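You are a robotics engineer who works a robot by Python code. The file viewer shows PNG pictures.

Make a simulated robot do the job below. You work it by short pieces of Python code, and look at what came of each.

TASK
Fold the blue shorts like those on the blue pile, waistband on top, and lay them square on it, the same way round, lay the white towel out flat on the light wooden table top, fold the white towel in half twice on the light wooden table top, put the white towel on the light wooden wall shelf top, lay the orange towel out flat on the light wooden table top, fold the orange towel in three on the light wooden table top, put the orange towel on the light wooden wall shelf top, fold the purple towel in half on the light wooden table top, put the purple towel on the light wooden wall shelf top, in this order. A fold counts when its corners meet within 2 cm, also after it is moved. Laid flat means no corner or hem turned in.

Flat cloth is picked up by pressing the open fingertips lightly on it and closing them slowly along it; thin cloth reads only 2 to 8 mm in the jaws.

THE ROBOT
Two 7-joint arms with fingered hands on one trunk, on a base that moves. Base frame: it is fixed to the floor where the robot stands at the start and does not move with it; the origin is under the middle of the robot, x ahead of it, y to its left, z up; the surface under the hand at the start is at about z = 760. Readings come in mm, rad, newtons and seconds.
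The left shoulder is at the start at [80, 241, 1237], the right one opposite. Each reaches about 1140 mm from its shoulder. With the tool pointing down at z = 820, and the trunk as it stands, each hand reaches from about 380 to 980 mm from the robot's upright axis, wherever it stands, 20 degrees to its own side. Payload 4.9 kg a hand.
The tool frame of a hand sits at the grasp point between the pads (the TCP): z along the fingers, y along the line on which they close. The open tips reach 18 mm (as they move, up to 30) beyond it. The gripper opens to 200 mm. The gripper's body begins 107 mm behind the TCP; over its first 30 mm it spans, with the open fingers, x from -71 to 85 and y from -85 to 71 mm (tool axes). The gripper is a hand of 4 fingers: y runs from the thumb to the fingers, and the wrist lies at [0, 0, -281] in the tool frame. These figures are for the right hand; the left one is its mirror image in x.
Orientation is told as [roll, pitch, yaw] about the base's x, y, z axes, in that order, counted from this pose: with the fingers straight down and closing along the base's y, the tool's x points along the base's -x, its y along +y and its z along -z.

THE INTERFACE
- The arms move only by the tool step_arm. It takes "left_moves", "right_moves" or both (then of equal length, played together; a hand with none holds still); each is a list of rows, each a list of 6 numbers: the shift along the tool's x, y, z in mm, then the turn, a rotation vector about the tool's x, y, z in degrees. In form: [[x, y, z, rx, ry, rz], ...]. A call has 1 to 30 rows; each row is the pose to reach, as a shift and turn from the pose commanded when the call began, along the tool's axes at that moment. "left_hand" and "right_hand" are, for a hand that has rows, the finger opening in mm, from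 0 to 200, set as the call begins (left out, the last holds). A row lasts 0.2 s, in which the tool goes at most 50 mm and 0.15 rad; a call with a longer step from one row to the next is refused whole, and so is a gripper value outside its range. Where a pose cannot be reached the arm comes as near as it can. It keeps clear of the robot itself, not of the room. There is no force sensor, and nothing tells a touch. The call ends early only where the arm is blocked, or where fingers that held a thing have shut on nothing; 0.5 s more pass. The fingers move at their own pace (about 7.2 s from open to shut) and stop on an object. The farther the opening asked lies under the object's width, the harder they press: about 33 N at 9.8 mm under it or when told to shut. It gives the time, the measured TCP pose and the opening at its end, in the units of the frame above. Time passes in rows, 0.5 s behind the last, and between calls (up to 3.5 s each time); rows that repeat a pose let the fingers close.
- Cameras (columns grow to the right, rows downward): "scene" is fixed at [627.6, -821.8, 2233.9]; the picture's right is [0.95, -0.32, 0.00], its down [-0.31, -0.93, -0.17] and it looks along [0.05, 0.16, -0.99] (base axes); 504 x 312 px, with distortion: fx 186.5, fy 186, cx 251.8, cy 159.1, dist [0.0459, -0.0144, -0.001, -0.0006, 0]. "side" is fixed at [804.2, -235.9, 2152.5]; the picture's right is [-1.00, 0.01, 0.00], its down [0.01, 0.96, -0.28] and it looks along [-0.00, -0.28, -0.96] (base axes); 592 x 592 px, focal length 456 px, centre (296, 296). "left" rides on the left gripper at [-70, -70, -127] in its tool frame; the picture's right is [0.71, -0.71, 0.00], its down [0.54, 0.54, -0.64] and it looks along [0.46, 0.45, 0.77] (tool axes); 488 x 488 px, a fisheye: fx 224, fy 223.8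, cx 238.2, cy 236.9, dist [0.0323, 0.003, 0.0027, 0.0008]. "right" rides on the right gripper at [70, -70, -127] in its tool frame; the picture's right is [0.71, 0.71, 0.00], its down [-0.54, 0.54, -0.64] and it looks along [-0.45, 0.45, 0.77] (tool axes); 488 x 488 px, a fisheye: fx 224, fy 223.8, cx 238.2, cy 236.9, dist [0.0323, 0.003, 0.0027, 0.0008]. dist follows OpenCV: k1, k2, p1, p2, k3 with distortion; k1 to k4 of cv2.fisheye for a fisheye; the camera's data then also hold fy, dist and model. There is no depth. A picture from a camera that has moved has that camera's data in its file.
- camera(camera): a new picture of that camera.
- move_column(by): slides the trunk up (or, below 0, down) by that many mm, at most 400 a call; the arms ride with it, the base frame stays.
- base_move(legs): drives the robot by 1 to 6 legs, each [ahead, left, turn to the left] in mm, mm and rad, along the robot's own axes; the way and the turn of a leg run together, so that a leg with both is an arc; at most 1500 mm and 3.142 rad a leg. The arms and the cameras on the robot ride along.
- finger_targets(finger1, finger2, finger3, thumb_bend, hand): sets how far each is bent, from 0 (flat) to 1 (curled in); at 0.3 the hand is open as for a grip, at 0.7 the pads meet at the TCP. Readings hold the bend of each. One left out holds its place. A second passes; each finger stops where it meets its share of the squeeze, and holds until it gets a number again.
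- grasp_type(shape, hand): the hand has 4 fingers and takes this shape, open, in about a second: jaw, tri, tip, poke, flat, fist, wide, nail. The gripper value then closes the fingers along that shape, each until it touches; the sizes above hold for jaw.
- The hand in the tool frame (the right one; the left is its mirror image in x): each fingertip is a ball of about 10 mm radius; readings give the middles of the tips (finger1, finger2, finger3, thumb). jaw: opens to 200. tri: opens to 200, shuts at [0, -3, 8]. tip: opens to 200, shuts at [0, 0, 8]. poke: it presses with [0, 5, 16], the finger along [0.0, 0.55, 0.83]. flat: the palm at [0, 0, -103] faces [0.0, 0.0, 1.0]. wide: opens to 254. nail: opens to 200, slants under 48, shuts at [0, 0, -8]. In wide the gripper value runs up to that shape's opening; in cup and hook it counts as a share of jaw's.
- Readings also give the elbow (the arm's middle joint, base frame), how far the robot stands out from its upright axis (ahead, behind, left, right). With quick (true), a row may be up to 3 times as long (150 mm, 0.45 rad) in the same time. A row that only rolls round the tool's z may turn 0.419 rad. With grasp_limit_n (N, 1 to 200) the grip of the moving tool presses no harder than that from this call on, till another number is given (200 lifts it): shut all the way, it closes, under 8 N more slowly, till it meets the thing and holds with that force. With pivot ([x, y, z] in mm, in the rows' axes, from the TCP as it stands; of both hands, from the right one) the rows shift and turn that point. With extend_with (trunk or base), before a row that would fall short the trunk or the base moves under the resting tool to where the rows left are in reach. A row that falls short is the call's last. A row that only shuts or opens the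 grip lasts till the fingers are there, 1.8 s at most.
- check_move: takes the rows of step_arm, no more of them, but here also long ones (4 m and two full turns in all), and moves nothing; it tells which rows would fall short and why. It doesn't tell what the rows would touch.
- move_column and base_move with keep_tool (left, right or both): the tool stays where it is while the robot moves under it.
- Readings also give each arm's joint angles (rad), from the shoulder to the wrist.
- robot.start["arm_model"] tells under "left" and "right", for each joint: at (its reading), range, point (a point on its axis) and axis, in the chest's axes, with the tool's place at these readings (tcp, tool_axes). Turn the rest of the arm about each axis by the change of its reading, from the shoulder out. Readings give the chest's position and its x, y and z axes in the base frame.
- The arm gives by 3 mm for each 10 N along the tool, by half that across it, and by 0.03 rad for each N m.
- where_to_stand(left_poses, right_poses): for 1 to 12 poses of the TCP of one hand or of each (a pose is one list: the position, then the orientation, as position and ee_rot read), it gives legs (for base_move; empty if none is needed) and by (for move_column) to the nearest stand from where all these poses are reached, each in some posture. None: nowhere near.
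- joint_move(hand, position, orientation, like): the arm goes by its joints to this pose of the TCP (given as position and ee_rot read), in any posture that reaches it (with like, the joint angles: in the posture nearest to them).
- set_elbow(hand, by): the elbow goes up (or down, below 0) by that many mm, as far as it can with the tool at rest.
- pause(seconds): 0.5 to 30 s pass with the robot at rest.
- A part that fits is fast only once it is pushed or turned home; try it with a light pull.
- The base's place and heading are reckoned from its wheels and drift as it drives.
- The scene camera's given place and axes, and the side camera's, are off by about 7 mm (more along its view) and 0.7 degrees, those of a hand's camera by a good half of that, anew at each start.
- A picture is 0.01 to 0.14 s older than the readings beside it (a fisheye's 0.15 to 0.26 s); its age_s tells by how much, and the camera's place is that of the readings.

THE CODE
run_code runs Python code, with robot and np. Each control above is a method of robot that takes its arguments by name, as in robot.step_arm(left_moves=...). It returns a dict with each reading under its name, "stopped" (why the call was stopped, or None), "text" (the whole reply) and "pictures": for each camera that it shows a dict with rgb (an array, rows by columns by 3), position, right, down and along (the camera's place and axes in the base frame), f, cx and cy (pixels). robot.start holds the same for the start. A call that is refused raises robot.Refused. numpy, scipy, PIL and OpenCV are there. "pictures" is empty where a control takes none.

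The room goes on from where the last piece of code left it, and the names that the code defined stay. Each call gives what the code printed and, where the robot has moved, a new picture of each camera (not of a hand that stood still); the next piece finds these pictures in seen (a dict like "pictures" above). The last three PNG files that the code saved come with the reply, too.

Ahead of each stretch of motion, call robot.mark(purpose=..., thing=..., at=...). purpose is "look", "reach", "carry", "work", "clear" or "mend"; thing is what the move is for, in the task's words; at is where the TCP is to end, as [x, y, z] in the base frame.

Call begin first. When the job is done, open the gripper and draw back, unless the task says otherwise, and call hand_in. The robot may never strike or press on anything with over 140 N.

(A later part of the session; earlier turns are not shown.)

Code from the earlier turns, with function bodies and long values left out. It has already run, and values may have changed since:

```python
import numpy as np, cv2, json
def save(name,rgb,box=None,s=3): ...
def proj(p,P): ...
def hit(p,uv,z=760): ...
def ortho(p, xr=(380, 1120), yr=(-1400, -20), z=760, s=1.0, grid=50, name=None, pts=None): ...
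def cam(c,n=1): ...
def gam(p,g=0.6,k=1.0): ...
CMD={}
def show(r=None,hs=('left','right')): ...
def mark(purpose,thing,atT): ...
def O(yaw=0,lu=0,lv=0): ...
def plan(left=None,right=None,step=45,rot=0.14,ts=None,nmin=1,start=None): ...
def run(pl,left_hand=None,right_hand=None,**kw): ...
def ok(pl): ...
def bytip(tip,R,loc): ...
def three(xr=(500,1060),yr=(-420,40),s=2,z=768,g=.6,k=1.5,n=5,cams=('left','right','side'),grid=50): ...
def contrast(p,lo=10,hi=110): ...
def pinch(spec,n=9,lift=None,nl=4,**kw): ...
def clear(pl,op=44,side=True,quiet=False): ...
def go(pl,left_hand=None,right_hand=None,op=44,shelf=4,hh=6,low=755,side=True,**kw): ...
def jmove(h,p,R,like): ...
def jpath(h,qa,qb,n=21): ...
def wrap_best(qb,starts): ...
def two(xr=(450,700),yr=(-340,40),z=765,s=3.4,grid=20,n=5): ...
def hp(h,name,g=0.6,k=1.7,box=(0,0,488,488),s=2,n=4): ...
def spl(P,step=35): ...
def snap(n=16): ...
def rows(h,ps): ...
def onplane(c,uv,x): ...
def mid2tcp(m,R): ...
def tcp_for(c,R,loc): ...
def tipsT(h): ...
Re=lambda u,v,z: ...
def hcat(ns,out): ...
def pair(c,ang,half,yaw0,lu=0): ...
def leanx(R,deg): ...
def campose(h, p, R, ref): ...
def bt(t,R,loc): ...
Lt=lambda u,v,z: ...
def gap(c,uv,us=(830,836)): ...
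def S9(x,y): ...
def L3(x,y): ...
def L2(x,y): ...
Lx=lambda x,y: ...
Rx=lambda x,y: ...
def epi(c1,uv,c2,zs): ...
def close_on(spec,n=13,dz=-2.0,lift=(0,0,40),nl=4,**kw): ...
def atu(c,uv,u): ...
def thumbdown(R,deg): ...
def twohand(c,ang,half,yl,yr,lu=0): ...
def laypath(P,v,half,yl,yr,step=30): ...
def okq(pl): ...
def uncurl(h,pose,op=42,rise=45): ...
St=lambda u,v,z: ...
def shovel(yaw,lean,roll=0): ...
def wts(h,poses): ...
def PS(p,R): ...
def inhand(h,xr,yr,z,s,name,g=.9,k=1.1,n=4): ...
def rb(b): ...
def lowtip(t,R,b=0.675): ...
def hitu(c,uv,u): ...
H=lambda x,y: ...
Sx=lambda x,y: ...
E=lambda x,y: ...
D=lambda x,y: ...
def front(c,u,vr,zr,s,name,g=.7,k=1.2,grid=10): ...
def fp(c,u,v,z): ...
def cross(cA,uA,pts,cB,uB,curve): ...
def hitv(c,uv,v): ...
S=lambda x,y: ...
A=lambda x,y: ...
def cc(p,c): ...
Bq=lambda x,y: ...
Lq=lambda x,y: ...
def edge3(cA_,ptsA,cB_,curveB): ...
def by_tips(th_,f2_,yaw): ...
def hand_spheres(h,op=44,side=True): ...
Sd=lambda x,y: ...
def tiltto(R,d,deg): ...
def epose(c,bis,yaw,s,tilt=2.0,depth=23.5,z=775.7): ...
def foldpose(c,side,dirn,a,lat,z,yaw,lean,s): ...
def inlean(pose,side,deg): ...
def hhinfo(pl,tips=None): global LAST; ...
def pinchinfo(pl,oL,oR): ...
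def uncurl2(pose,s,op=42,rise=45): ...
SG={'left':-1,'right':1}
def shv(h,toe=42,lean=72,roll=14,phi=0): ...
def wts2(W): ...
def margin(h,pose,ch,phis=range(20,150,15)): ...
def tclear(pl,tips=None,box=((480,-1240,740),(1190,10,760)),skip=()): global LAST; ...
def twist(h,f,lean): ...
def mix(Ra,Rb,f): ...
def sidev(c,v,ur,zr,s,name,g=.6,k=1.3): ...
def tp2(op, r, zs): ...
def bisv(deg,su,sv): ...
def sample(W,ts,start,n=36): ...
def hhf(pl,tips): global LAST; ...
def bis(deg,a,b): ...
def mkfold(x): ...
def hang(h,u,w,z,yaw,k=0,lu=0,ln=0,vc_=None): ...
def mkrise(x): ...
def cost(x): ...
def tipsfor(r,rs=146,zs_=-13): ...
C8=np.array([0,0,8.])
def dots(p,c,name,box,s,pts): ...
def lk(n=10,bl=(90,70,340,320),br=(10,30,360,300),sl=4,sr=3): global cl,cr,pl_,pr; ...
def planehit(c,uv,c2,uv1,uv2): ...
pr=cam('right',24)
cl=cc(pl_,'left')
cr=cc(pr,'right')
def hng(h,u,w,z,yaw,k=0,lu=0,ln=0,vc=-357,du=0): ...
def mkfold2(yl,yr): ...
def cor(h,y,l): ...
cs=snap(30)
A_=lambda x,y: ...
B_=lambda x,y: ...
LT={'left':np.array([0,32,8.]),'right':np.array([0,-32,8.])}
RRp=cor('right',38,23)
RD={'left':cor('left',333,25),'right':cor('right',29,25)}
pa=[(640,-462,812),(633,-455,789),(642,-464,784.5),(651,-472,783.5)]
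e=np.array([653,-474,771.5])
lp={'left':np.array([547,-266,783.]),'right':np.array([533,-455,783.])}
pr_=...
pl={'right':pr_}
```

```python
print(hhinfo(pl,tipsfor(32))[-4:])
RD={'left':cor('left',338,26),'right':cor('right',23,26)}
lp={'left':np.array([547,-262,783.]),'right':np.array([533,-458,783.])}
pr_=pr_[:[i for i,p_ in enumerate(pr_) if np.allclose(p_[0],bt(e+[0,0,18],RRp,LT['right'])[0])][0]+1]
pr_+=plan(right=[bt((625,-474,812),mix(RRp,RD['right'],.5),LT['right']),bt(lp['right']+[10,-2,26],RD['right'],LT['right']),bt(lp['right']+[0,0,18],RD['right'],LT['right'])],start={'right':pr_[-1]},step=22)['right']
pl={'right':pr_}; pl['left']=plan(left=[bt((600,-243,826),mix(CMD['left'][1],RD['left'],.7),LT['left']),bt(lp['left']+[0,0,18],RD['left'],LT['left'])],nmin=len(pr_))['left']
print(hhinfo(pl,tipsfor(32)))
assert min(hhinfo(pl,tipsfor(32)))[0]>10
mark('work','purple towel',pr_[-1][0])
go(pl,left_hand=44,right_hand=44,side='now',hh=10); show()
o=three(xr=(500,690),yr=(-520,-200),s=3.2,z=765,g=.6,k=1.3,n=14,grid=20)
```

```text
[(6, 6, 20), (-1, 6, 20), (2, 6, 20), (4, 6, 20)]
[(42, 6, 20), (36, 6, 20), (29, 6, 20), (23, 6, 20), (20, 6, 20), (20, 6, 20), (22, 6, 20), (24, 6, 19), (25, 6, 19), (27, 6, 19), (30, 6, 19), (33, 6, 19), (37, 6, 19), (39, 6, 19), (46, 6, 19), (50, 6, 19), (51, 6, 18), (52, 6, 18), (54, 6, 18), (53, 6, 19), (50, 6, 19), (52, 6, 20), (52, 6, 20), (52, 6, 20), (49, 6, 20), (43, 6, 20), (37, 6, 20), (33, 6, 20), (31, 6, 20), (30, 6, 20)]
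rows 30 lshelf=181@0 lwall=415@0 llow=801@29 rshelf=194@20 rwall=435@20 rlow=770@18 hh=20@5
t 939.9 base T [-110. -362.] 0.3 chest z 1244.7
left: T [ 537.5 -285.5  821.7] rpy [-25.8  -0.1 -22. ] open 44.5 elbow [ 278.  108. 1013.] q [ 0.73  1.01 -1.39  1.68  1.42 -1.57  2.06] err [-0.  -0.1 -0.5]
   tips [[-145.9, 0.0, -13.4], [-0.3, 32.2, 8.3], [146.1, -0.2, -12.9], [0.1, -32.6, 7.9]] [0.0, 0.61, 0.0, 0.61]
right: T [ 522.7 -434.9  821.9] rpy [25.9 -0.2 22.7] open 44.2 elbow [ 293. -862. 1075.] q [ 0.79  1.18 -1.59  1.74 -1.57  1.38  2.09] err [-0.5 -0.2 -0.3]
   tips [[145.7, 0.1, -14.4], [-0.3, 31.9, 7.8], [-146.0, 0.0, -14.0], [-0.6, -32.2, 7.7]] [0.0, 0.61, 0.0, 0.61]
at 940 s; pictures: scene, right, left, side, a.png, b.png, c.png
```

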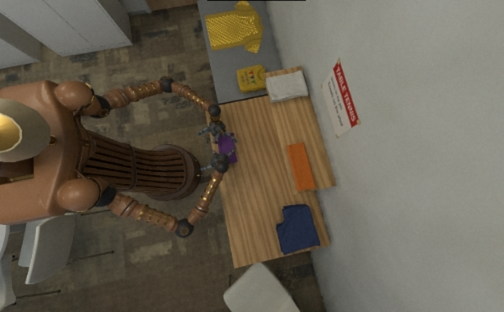

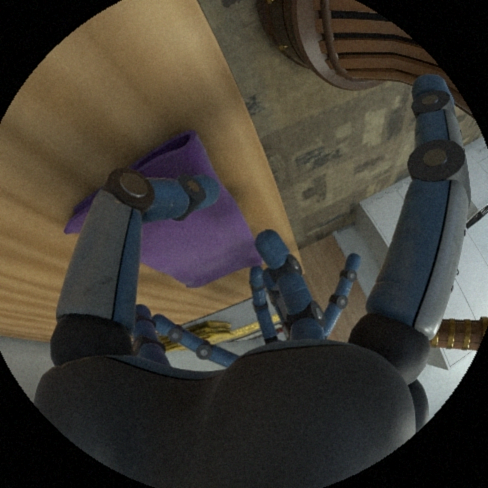

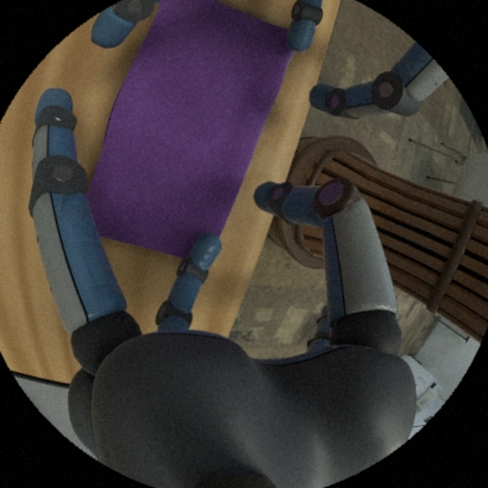

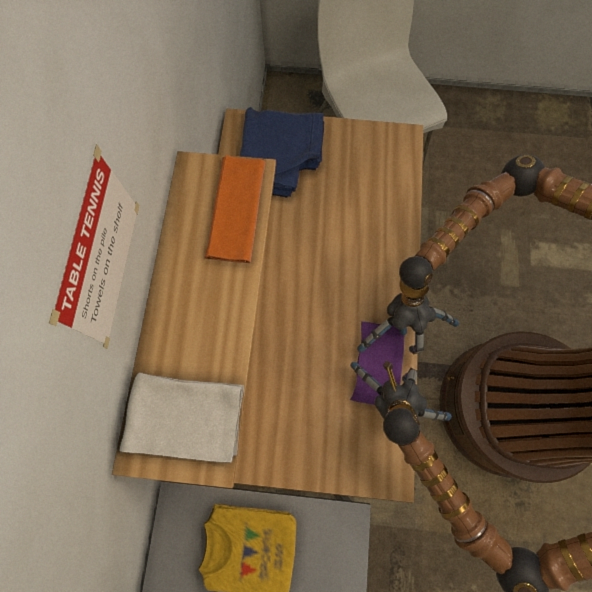

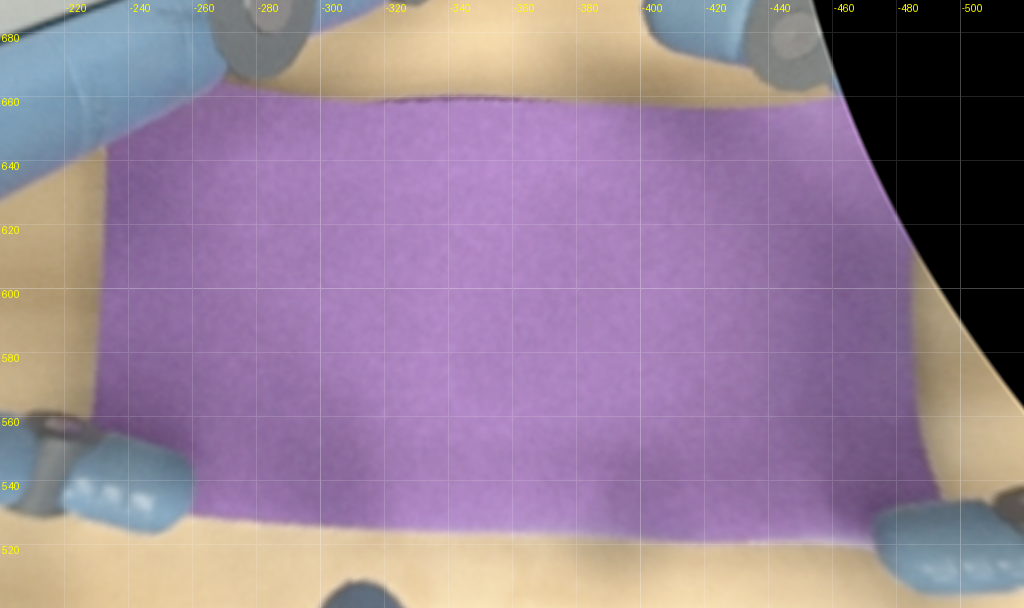

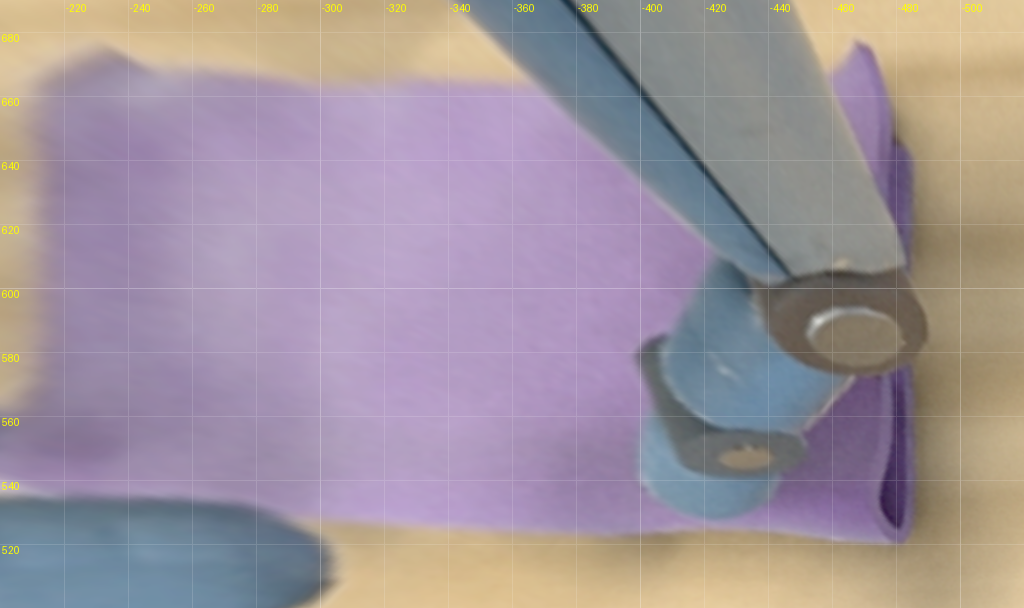

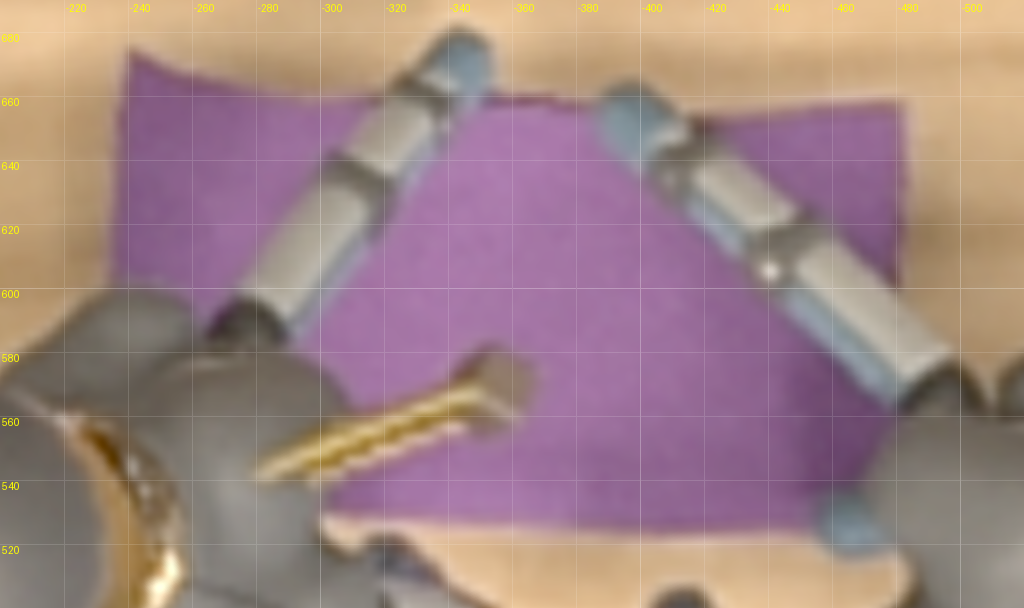

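```python
lp={'left':np.array([548,-262,782.]),'right':np.array([537,-458,782.])}; dr={'left':-17,'right':-13}
pl={h:[bt(lp[h]+[0,0,dz],RD[h],LT[h]) for dz in(11,4,0)]+[bt(lp[h]+[dr[h]*s,0,0],RD[h],LT[h]) for s in(.1,.3,.55,.8,.95,1)] for h in SG}
go(pl,side='now',hh=10); print(tipsT('left')[1],tipsT('right')[3])
o=three(xr=(500,690),yr=(-520,-200),s=3.2,z=765,g=.6,k=1.3,n=14,grid=20)
```

```text
rows 9 lshelf=314@0 lwall=514@2 llow=778@8 rshelf=323@0 rwall=526@0 rlow=778@2 hh=29@7
[ 530.7 -261.6  781.2] [ 524.6 -458.1  782.2]
at 942 s; pictures: scene, right, left, side, a.png, b.png, c.png
```

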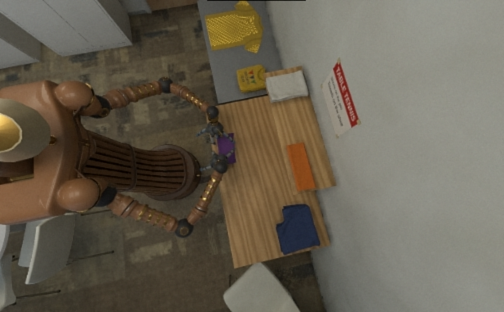

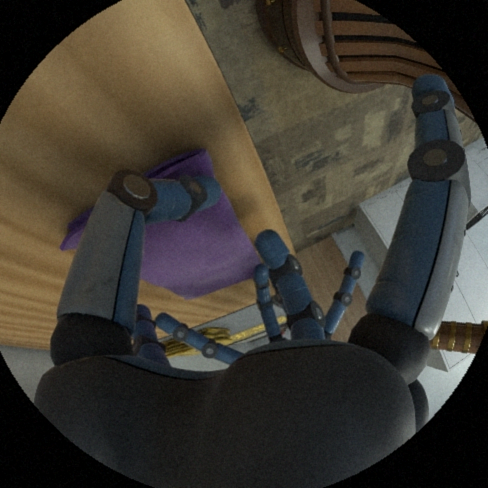

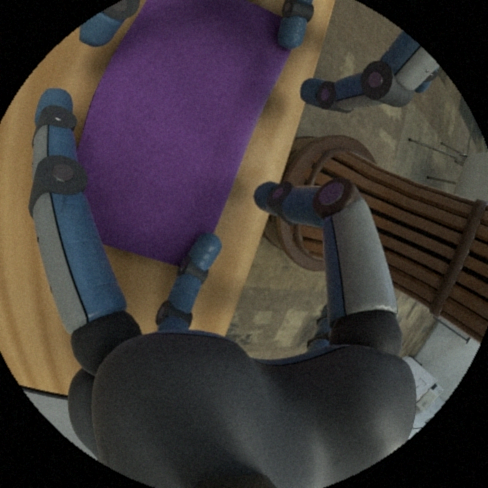

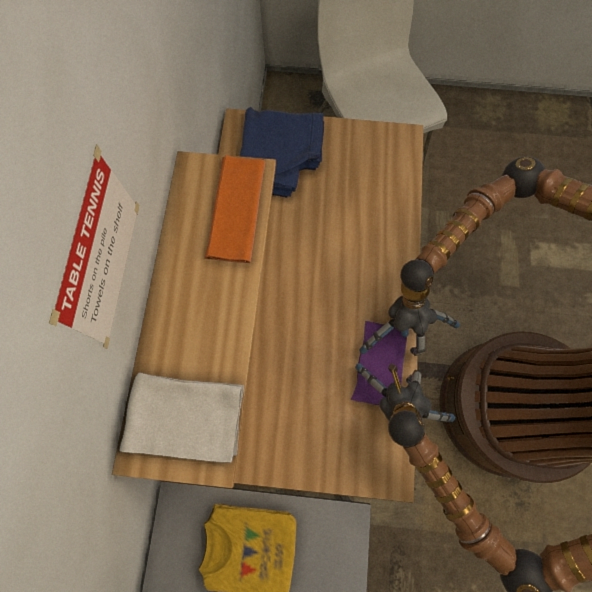

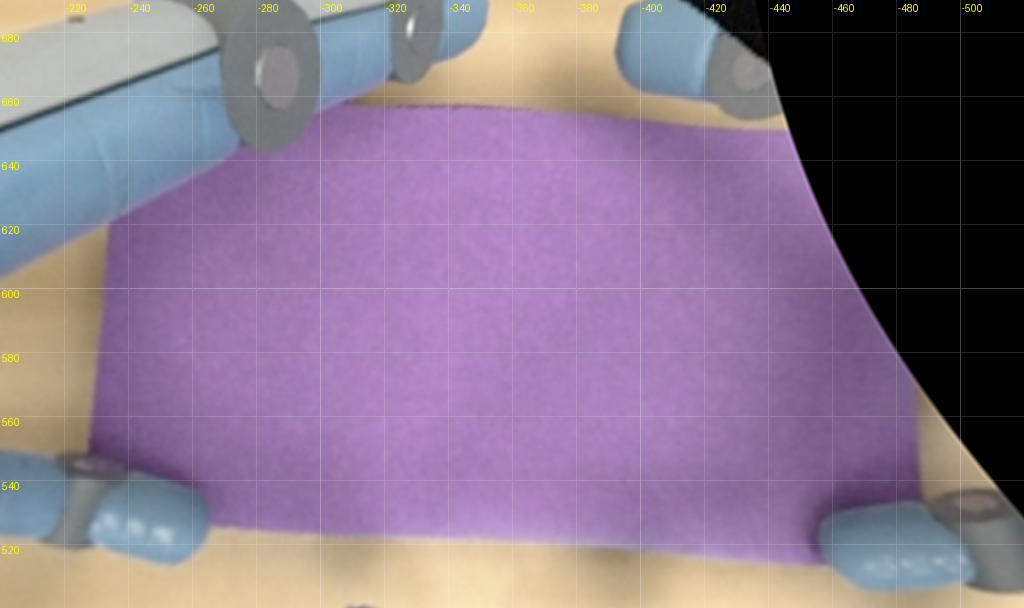

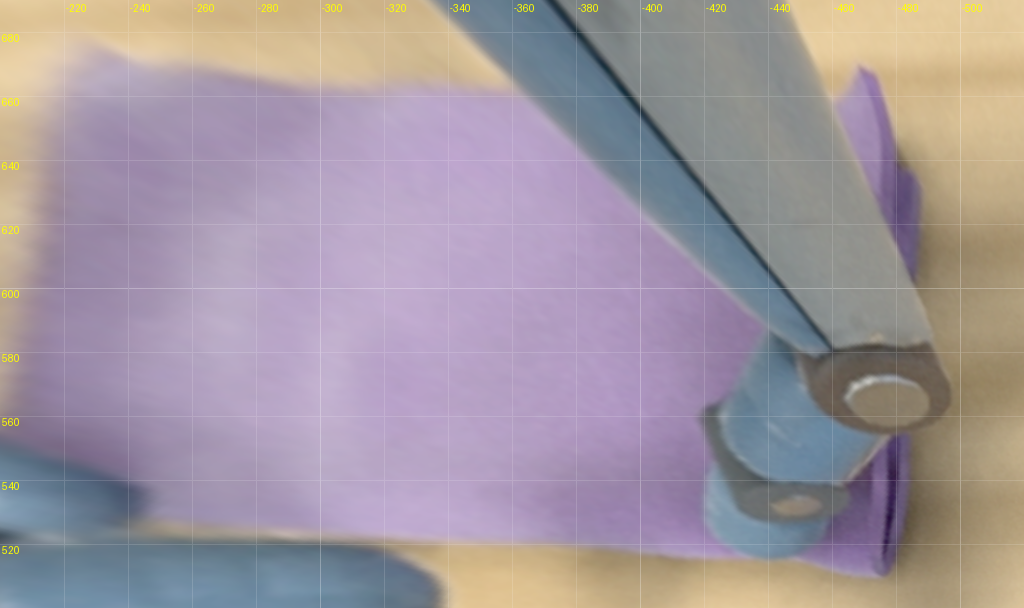

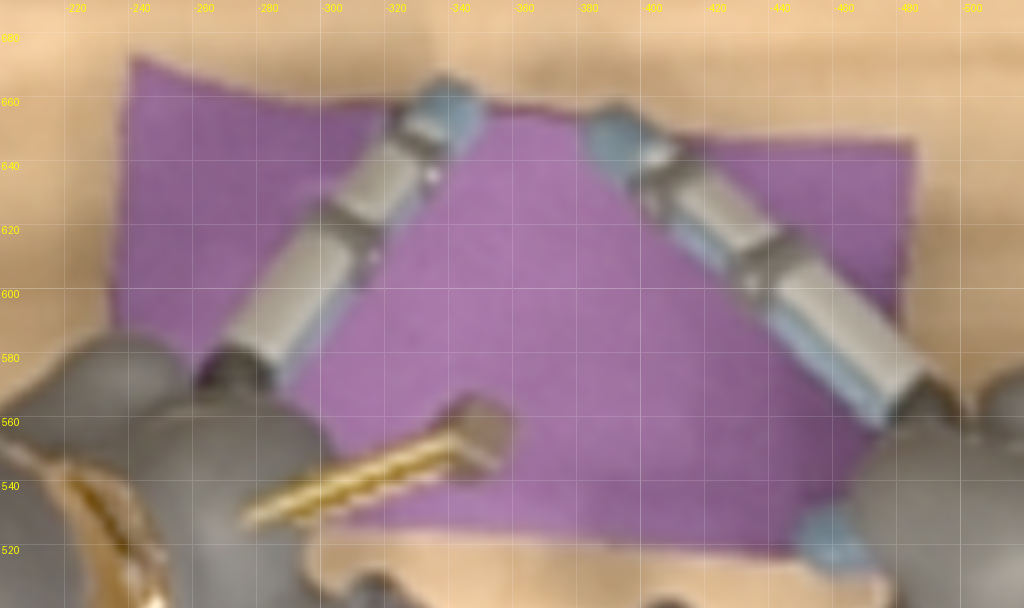

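```python
CL=np.array([672,-241.5,0.]); CR=np.array([646,-486,0.])
RE={'left':cor('left',318,12),'right':cor('right',37,14)}
bs={'left':np.array([-.76,-.65,0]),'right':np.array([-.66,.75,0])}
hv={'left':bt(CL+bs['left']*4+[0,0,800],RE['left'],C8),'right':bt(CR+bs['right']*4+[0,0,806],RE['right'],C8)}
pl={h:[(CMD[h][0]+[0,0,dz],CMD[h][1]) for dz in(4,12)] for h in SG}
st={h:pl[h][-1] for h in SG}
p2_=plan(**{h:[(st[h][0]*.7+hv[h][0]*.3+[0,-SG[h]*6,14],mix(st[h][1],hv[h][1],.2)),(st[h][0]*.15+hv[h][0]*.85+[0,-SG[h]*6,8],mix(st[h][1],hv[h][1],.8)),hv[h]] for h in SG},start=st,step=22)
pl={h:pl[h]+p2_[h] for h in SG}; print([x[0] for x in hhinfo(pl)])
mark('mend','purple towel',hv['right'][0])
go(pl,left_hand=36,right_hand=36,side='now',hh=10); show()
lk(24,(175,150,305,270),(175,150,305,270),8,8)
cs=snap(16); ortho(gam(cs,0.6,1.3),(500,690),(-520,-200),765,3.2,20,'c.png');
```

```text
[29, 29, 34, 42, 50, 56, 60, 63, 61, 55, 48, 44]
rows 12 lshelf=188@11 lwall=410@11 llow=782@0 rshelf=212@11 rwall=427@11 rlow=782@0 hh=29@0
t 945.1 base T [-110. -362.] 0.3 chest z 1245.4
left: T [ 670.1 -242.5  807.4] rpy [-12.    0.3 -42.1] open 35.8 elbow [ 361.   33. 1094.] q [ 0.46  1.21 -1.4   1.19  1.38 -1.6   1.53] err [ 0.   0.4 -0.4]
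   tips [[-146.1, 0.5, -13.3], [-0.5, 27.6, 8.2], [145.9, 0.0, -13.2], [-0.1, -28.3, 7.6]] [0.0, 0.63, 0.0, 0.63]
right: T [ 643.9 -485.4  813.4] rpy [14.2 -0.1 36.9] open 35.2 elbow [ 357. -799. 1132.] q [ 0.58  1.31 -1.59  1.33 -1.57  1.46  1.68] err [-0.7 -0.9 -0.4]
   tips [[145.3, -0.1, -13.8], [-0.3, 27.5, 8.0], [-146.0, 0.0, -14.0], [0.0, -27.5, 8.1]] [0.0, 0.63, 0.0, 0.63]
at 945 s; pictures: scene, right, left, side, a.png, b.png, c.png
```

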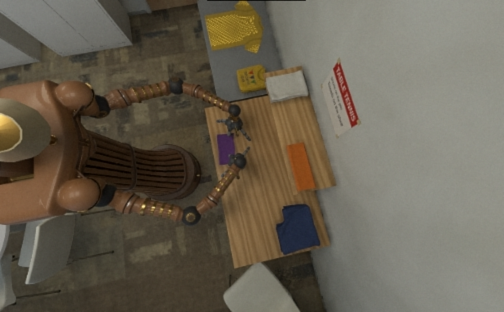

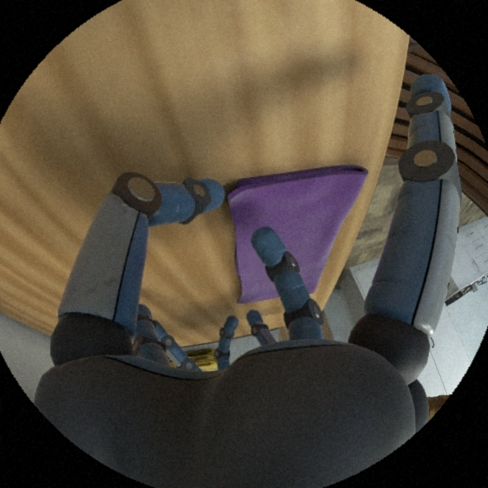

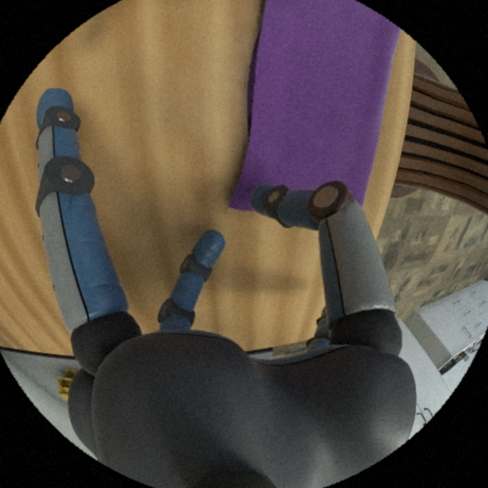

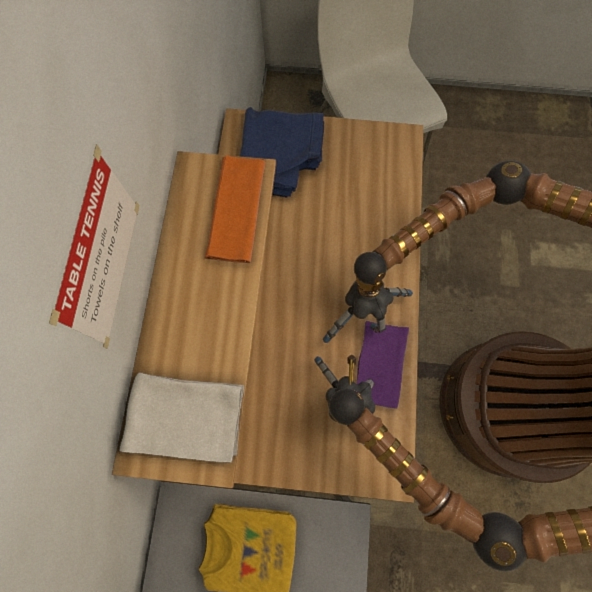

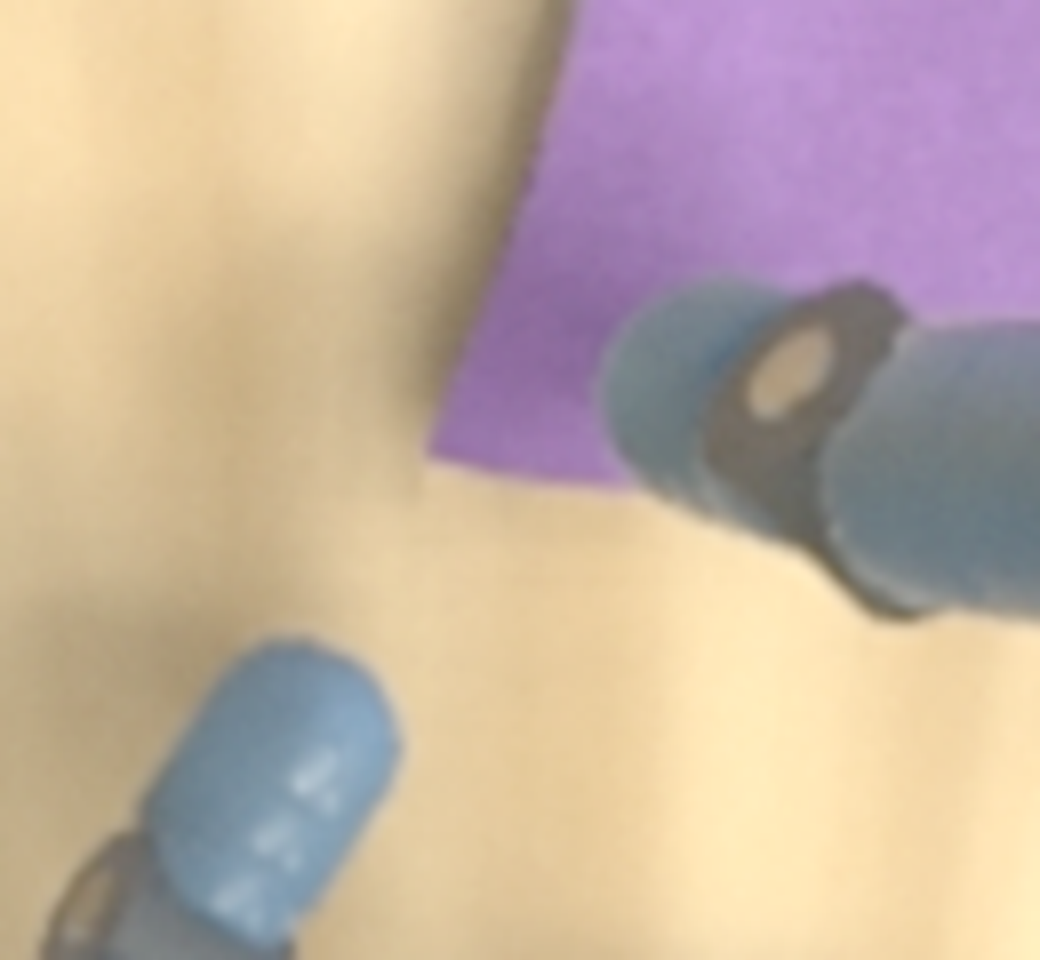

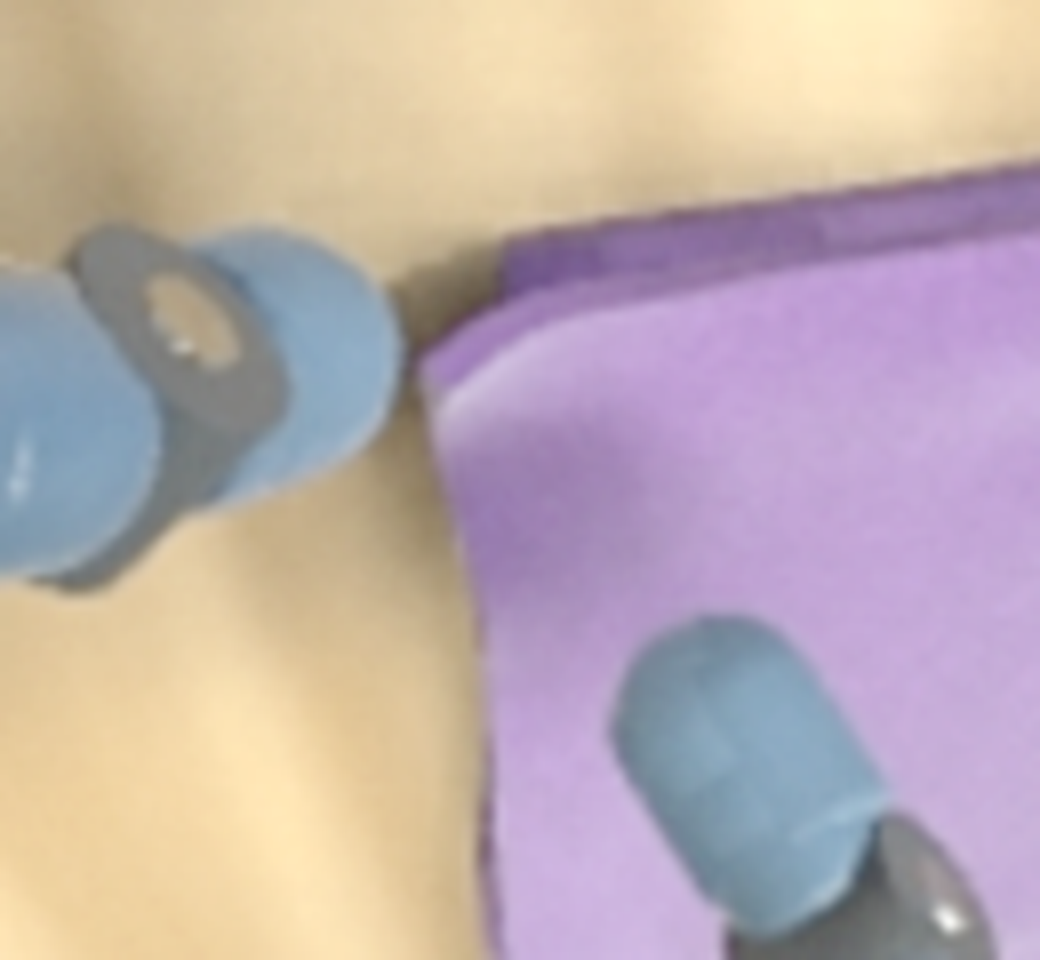

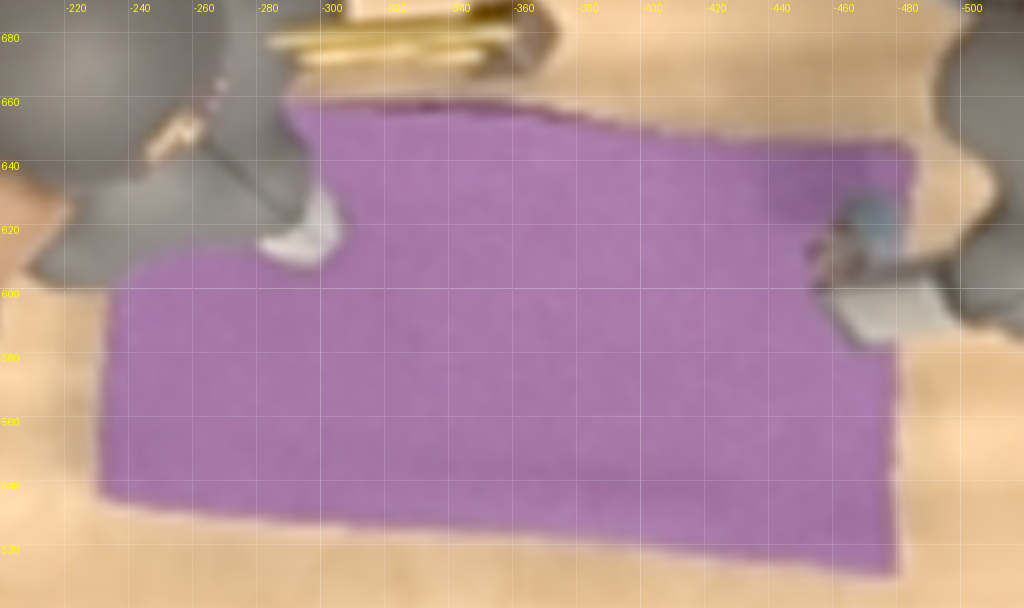

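```python
A_=lambda x,y:(175+x/8,150+y/8)
print(cl['position'],cr['position'])
print('lower R',hit(cr,A_(505,243),762).round(1))
for v in(-482,-485,-488): print('upper R',hitv(cr,A_(422,365),v),hitv(cr,A_(440,410),v))
print('upper L',[hit(cl,A_(428,457),z).round(1) for z in(764,768,772)])
save('a.png',gam(pr,.55,1.35)['rgb'],(220,270,290,315),14)
sidev(cr,-241,(620,700),(750,800),12,'b.png')
sidev(cr,-485,(495,665),(750,800),6,'c.png')
```

```text
[ 695.52144557 -323.88584227  950.85168582] [ 646.96020378 -602.43392635  918.05385099]
lower R [ 634.1 -484.1  762. ]
upper R [ 645.8 -482.   776.6] [ 645.1 -482.   784. ]
upper R [ 645.8 -485.   780.2] [ 645.1 -485.   787.4]
upper R [ 645.9 -488.   783.7] [ 645.1 -488.   790.7]
upper L [array([ 671.1, -240. ,  764. ]), array([ 671.6, -241.8,  768. ]), array([ 672.1, -243.6,  772. ])]
at 945 s; pictures: a.png, b.png, c.png
```

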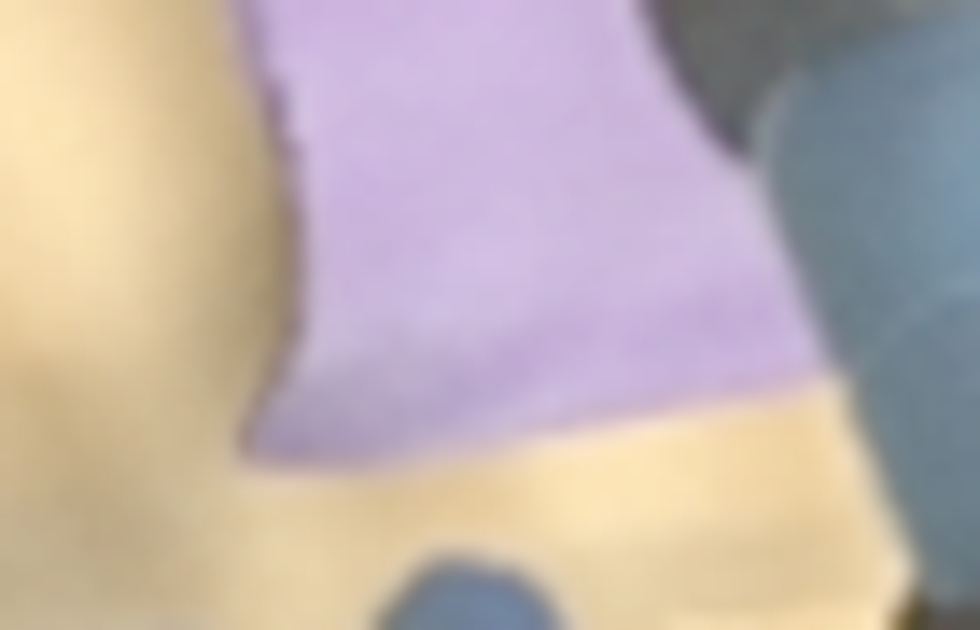

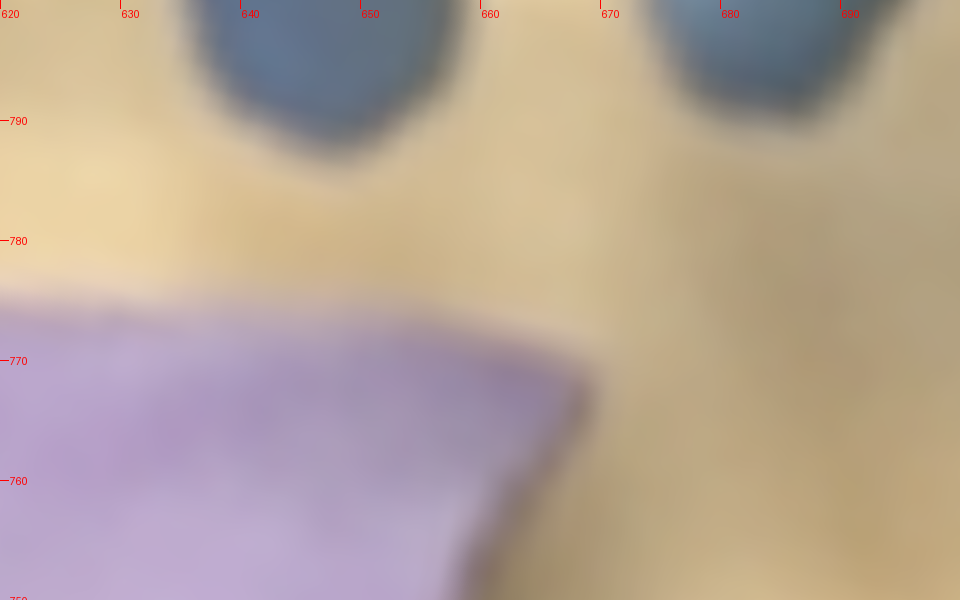

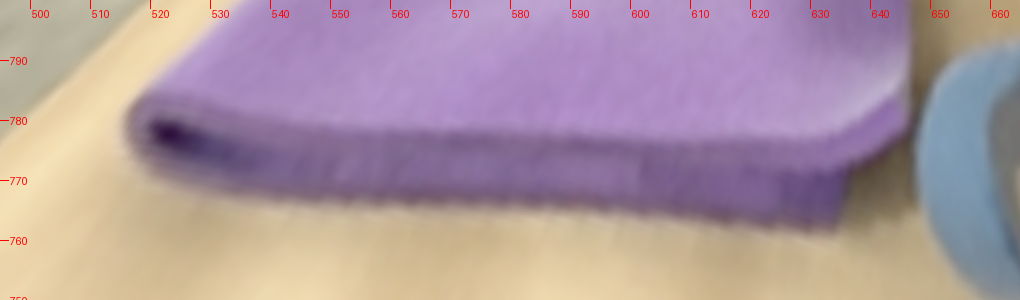

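```python
RLe=cor('left',314,5.5); yi=-O(314)[:,1]
IL=np.array([651.5,-256.5,772.5]); PLe=bt(IL,RLe,np.array([0,-28,8.])); print('outer L',(PLe[0]+RLe@[0,28,8]).round(1))
RRe=cor('right',37,20); PRe=bt((636.5,-476.5,782.5),RRe,C8); print('R tips',(PRe[0]+RRe@[0,28,8]).round(1),(PRe[0]+RRe@[0,-28,8]).round(1))
pl=plan(left=[(PLe[0]+[0,0,14],RLe),PLe],right=[(PRe[0]+[1,-1,10],RRe),PRe],step=9,nmin=5)
print(min(hhinfo(pl)))
go(pl,side='now',hh=10,low=750); print(tipsT('left'))
pc={'left':[],'right':[]}
for i in range(12):
    s=min((i+1)/8,1); R_=cor('left',314,5.5+7*s**2)
    pc['left'].append(bt(PLe[0]+RLe@C8+yi*13*s+[0,0,-0.3*s-0.02*i],R_,C8)); pc['right'].append((PRe[0]+[0,0,-0.02*i],RRe))
for h in SG: pc[h]+=[(pc[h][-1][0]+np.array([-5,0,16])*((i+1)/3)**1.4,pc[h][-1][1]) for i in range(3)]
print(min(hhinfo(pc,tipsfor(11))))
run(pc,left_hand=0,right_hand=0); show()
lk(16,(175,150,305,270),(175,150,305,270),8,8)
```

```text
outer L [ 691.6 -217.8  767.1]
R tips [ 620.7 -455.5  792.1] [ 652.3 -497.5  772.9]
(38, 6, 20)
rows 6 lshelf=192@0 lwall=411@0 llow=763@5 rshelf=202@3 rwall=428@0 rlow=769@5 hh=38@5
[[ 775.8 -339.3  794.2]
 [ 691.5 -217.1  771.4]
 [ 571.1 -131.   794.1]
 [ 651.7 -256.5  776.2]]
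(29, 6, 20)
t 950.3 base T [-110. -362.] 0.3 chest z 1244.5
left: T [ 658.7 -244.2  792.3] rpy [-12.3  -0.1 -46. ] open 10.2 elbow [ 358.   39. 1089.] q [ 0.47  1.2  -1.43  1.22  1.39 -1.58  1.48] err [ 0.3  0.8 -0.8]
   tips [[-116.5, -0.3, 6.3], [0.4, -0.9, 5.8], [116.0, -0.5, 5.5], [0.2, -18.9, 6.1]] [0.26, 0.73, 0.26, 0.64]
right: T [ 632.2 -479.   805.1] rpy [19.8  0.  37. ] open 0.0 elbow [ 351. -799. 1112.] q [ 0.59  1.27 -1.55  1.3  -1.52  1.48  1.63] err [-0.9 -0.3 -0.7]
   tips [[121.0, -0.5, 5.2], [-0.6, 8.5, 12.8], [-116.7, -0.9, 6.1], [0.2, -3.2, 10.5]] [0.22, 0.68, 0.26, 0.7]
at 954 s; pictures: scene, right, left, side, a.png, b.png
```

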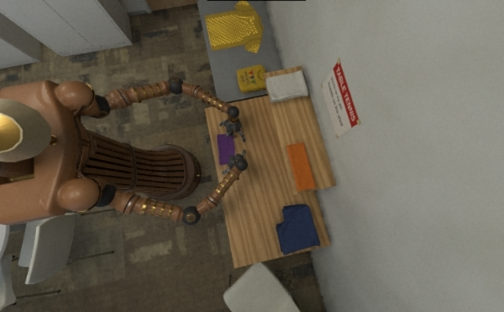

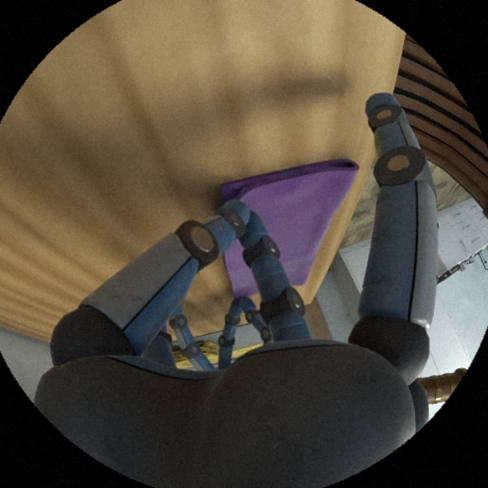

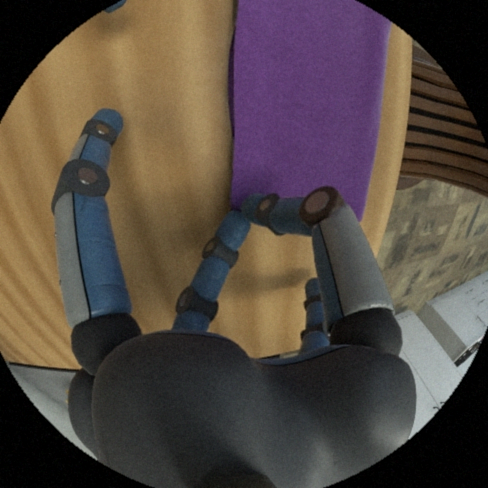

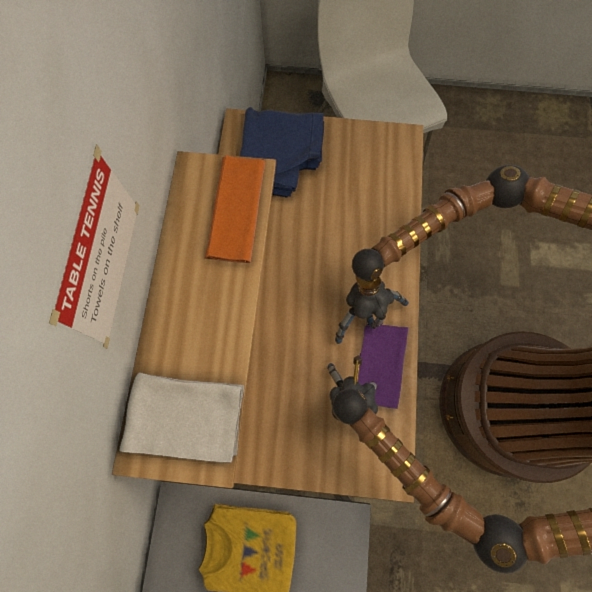

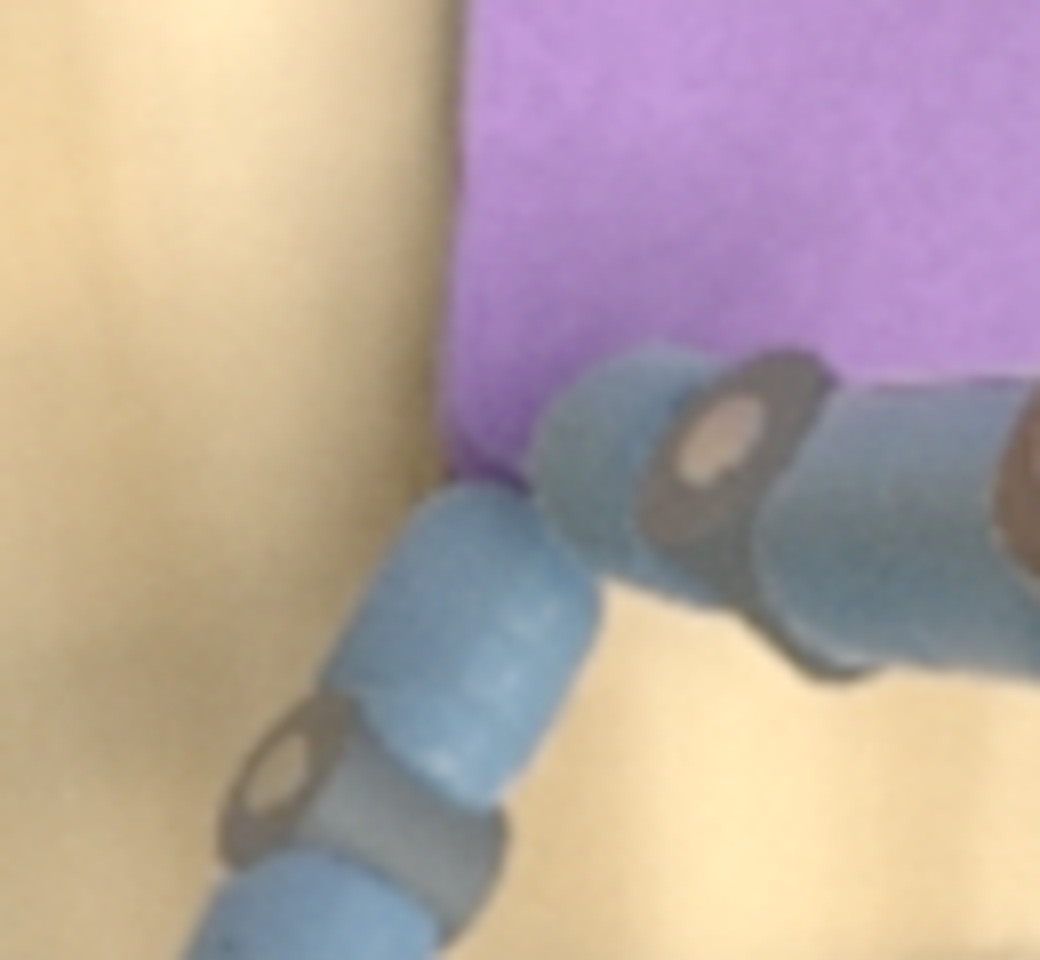

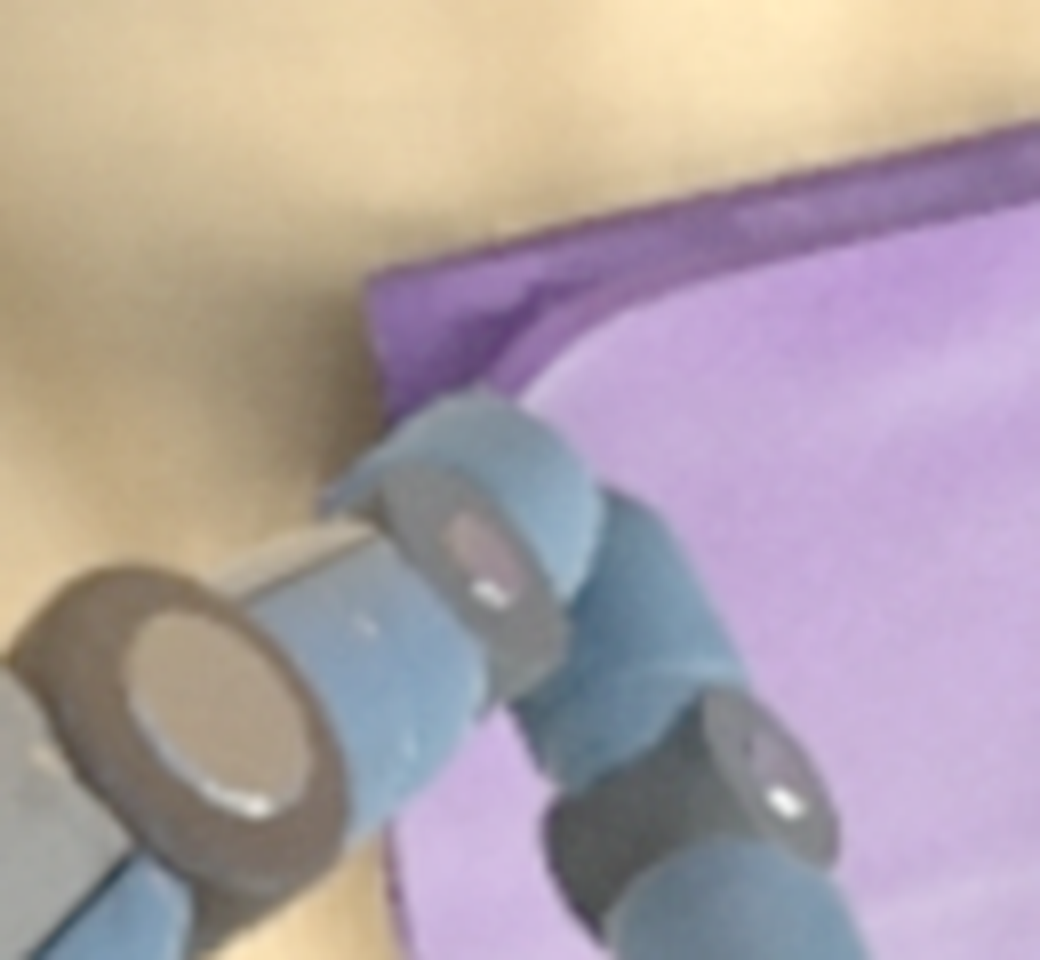

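```python
pl_=cam('left',30); pr=cam('right',30); cl=cc(pl_,'left'); cr=cc(pr,'right')
sidev(cr,-250,(610,700),(745,815),11,'a.png')
sidev(cr,-482,(560,680),(750,830),8,'b.png')
cs=snap(20); ortho(gam(cs,0.6,1.3),(500,690),(-520,-200),765,3.2,20,'c.png');
print(tipsT('left'),tipsT('right'))
```

```text
[[ 738.6 -329.1  786.4]
 [ 656.9 -245.4  786.8]
 [ 576.9 -162.   786.8]
 [ 644.4 -257.8  790.4]] [[ 534.8 -550.7  800. ]
 [ 625.3 -468.8  795.9]
 [ 724.7 -407.9  799.1]
 [ 631.7 -478.7  794.1]]
at 966 s; pictures: a.png, b.png, c.png
```

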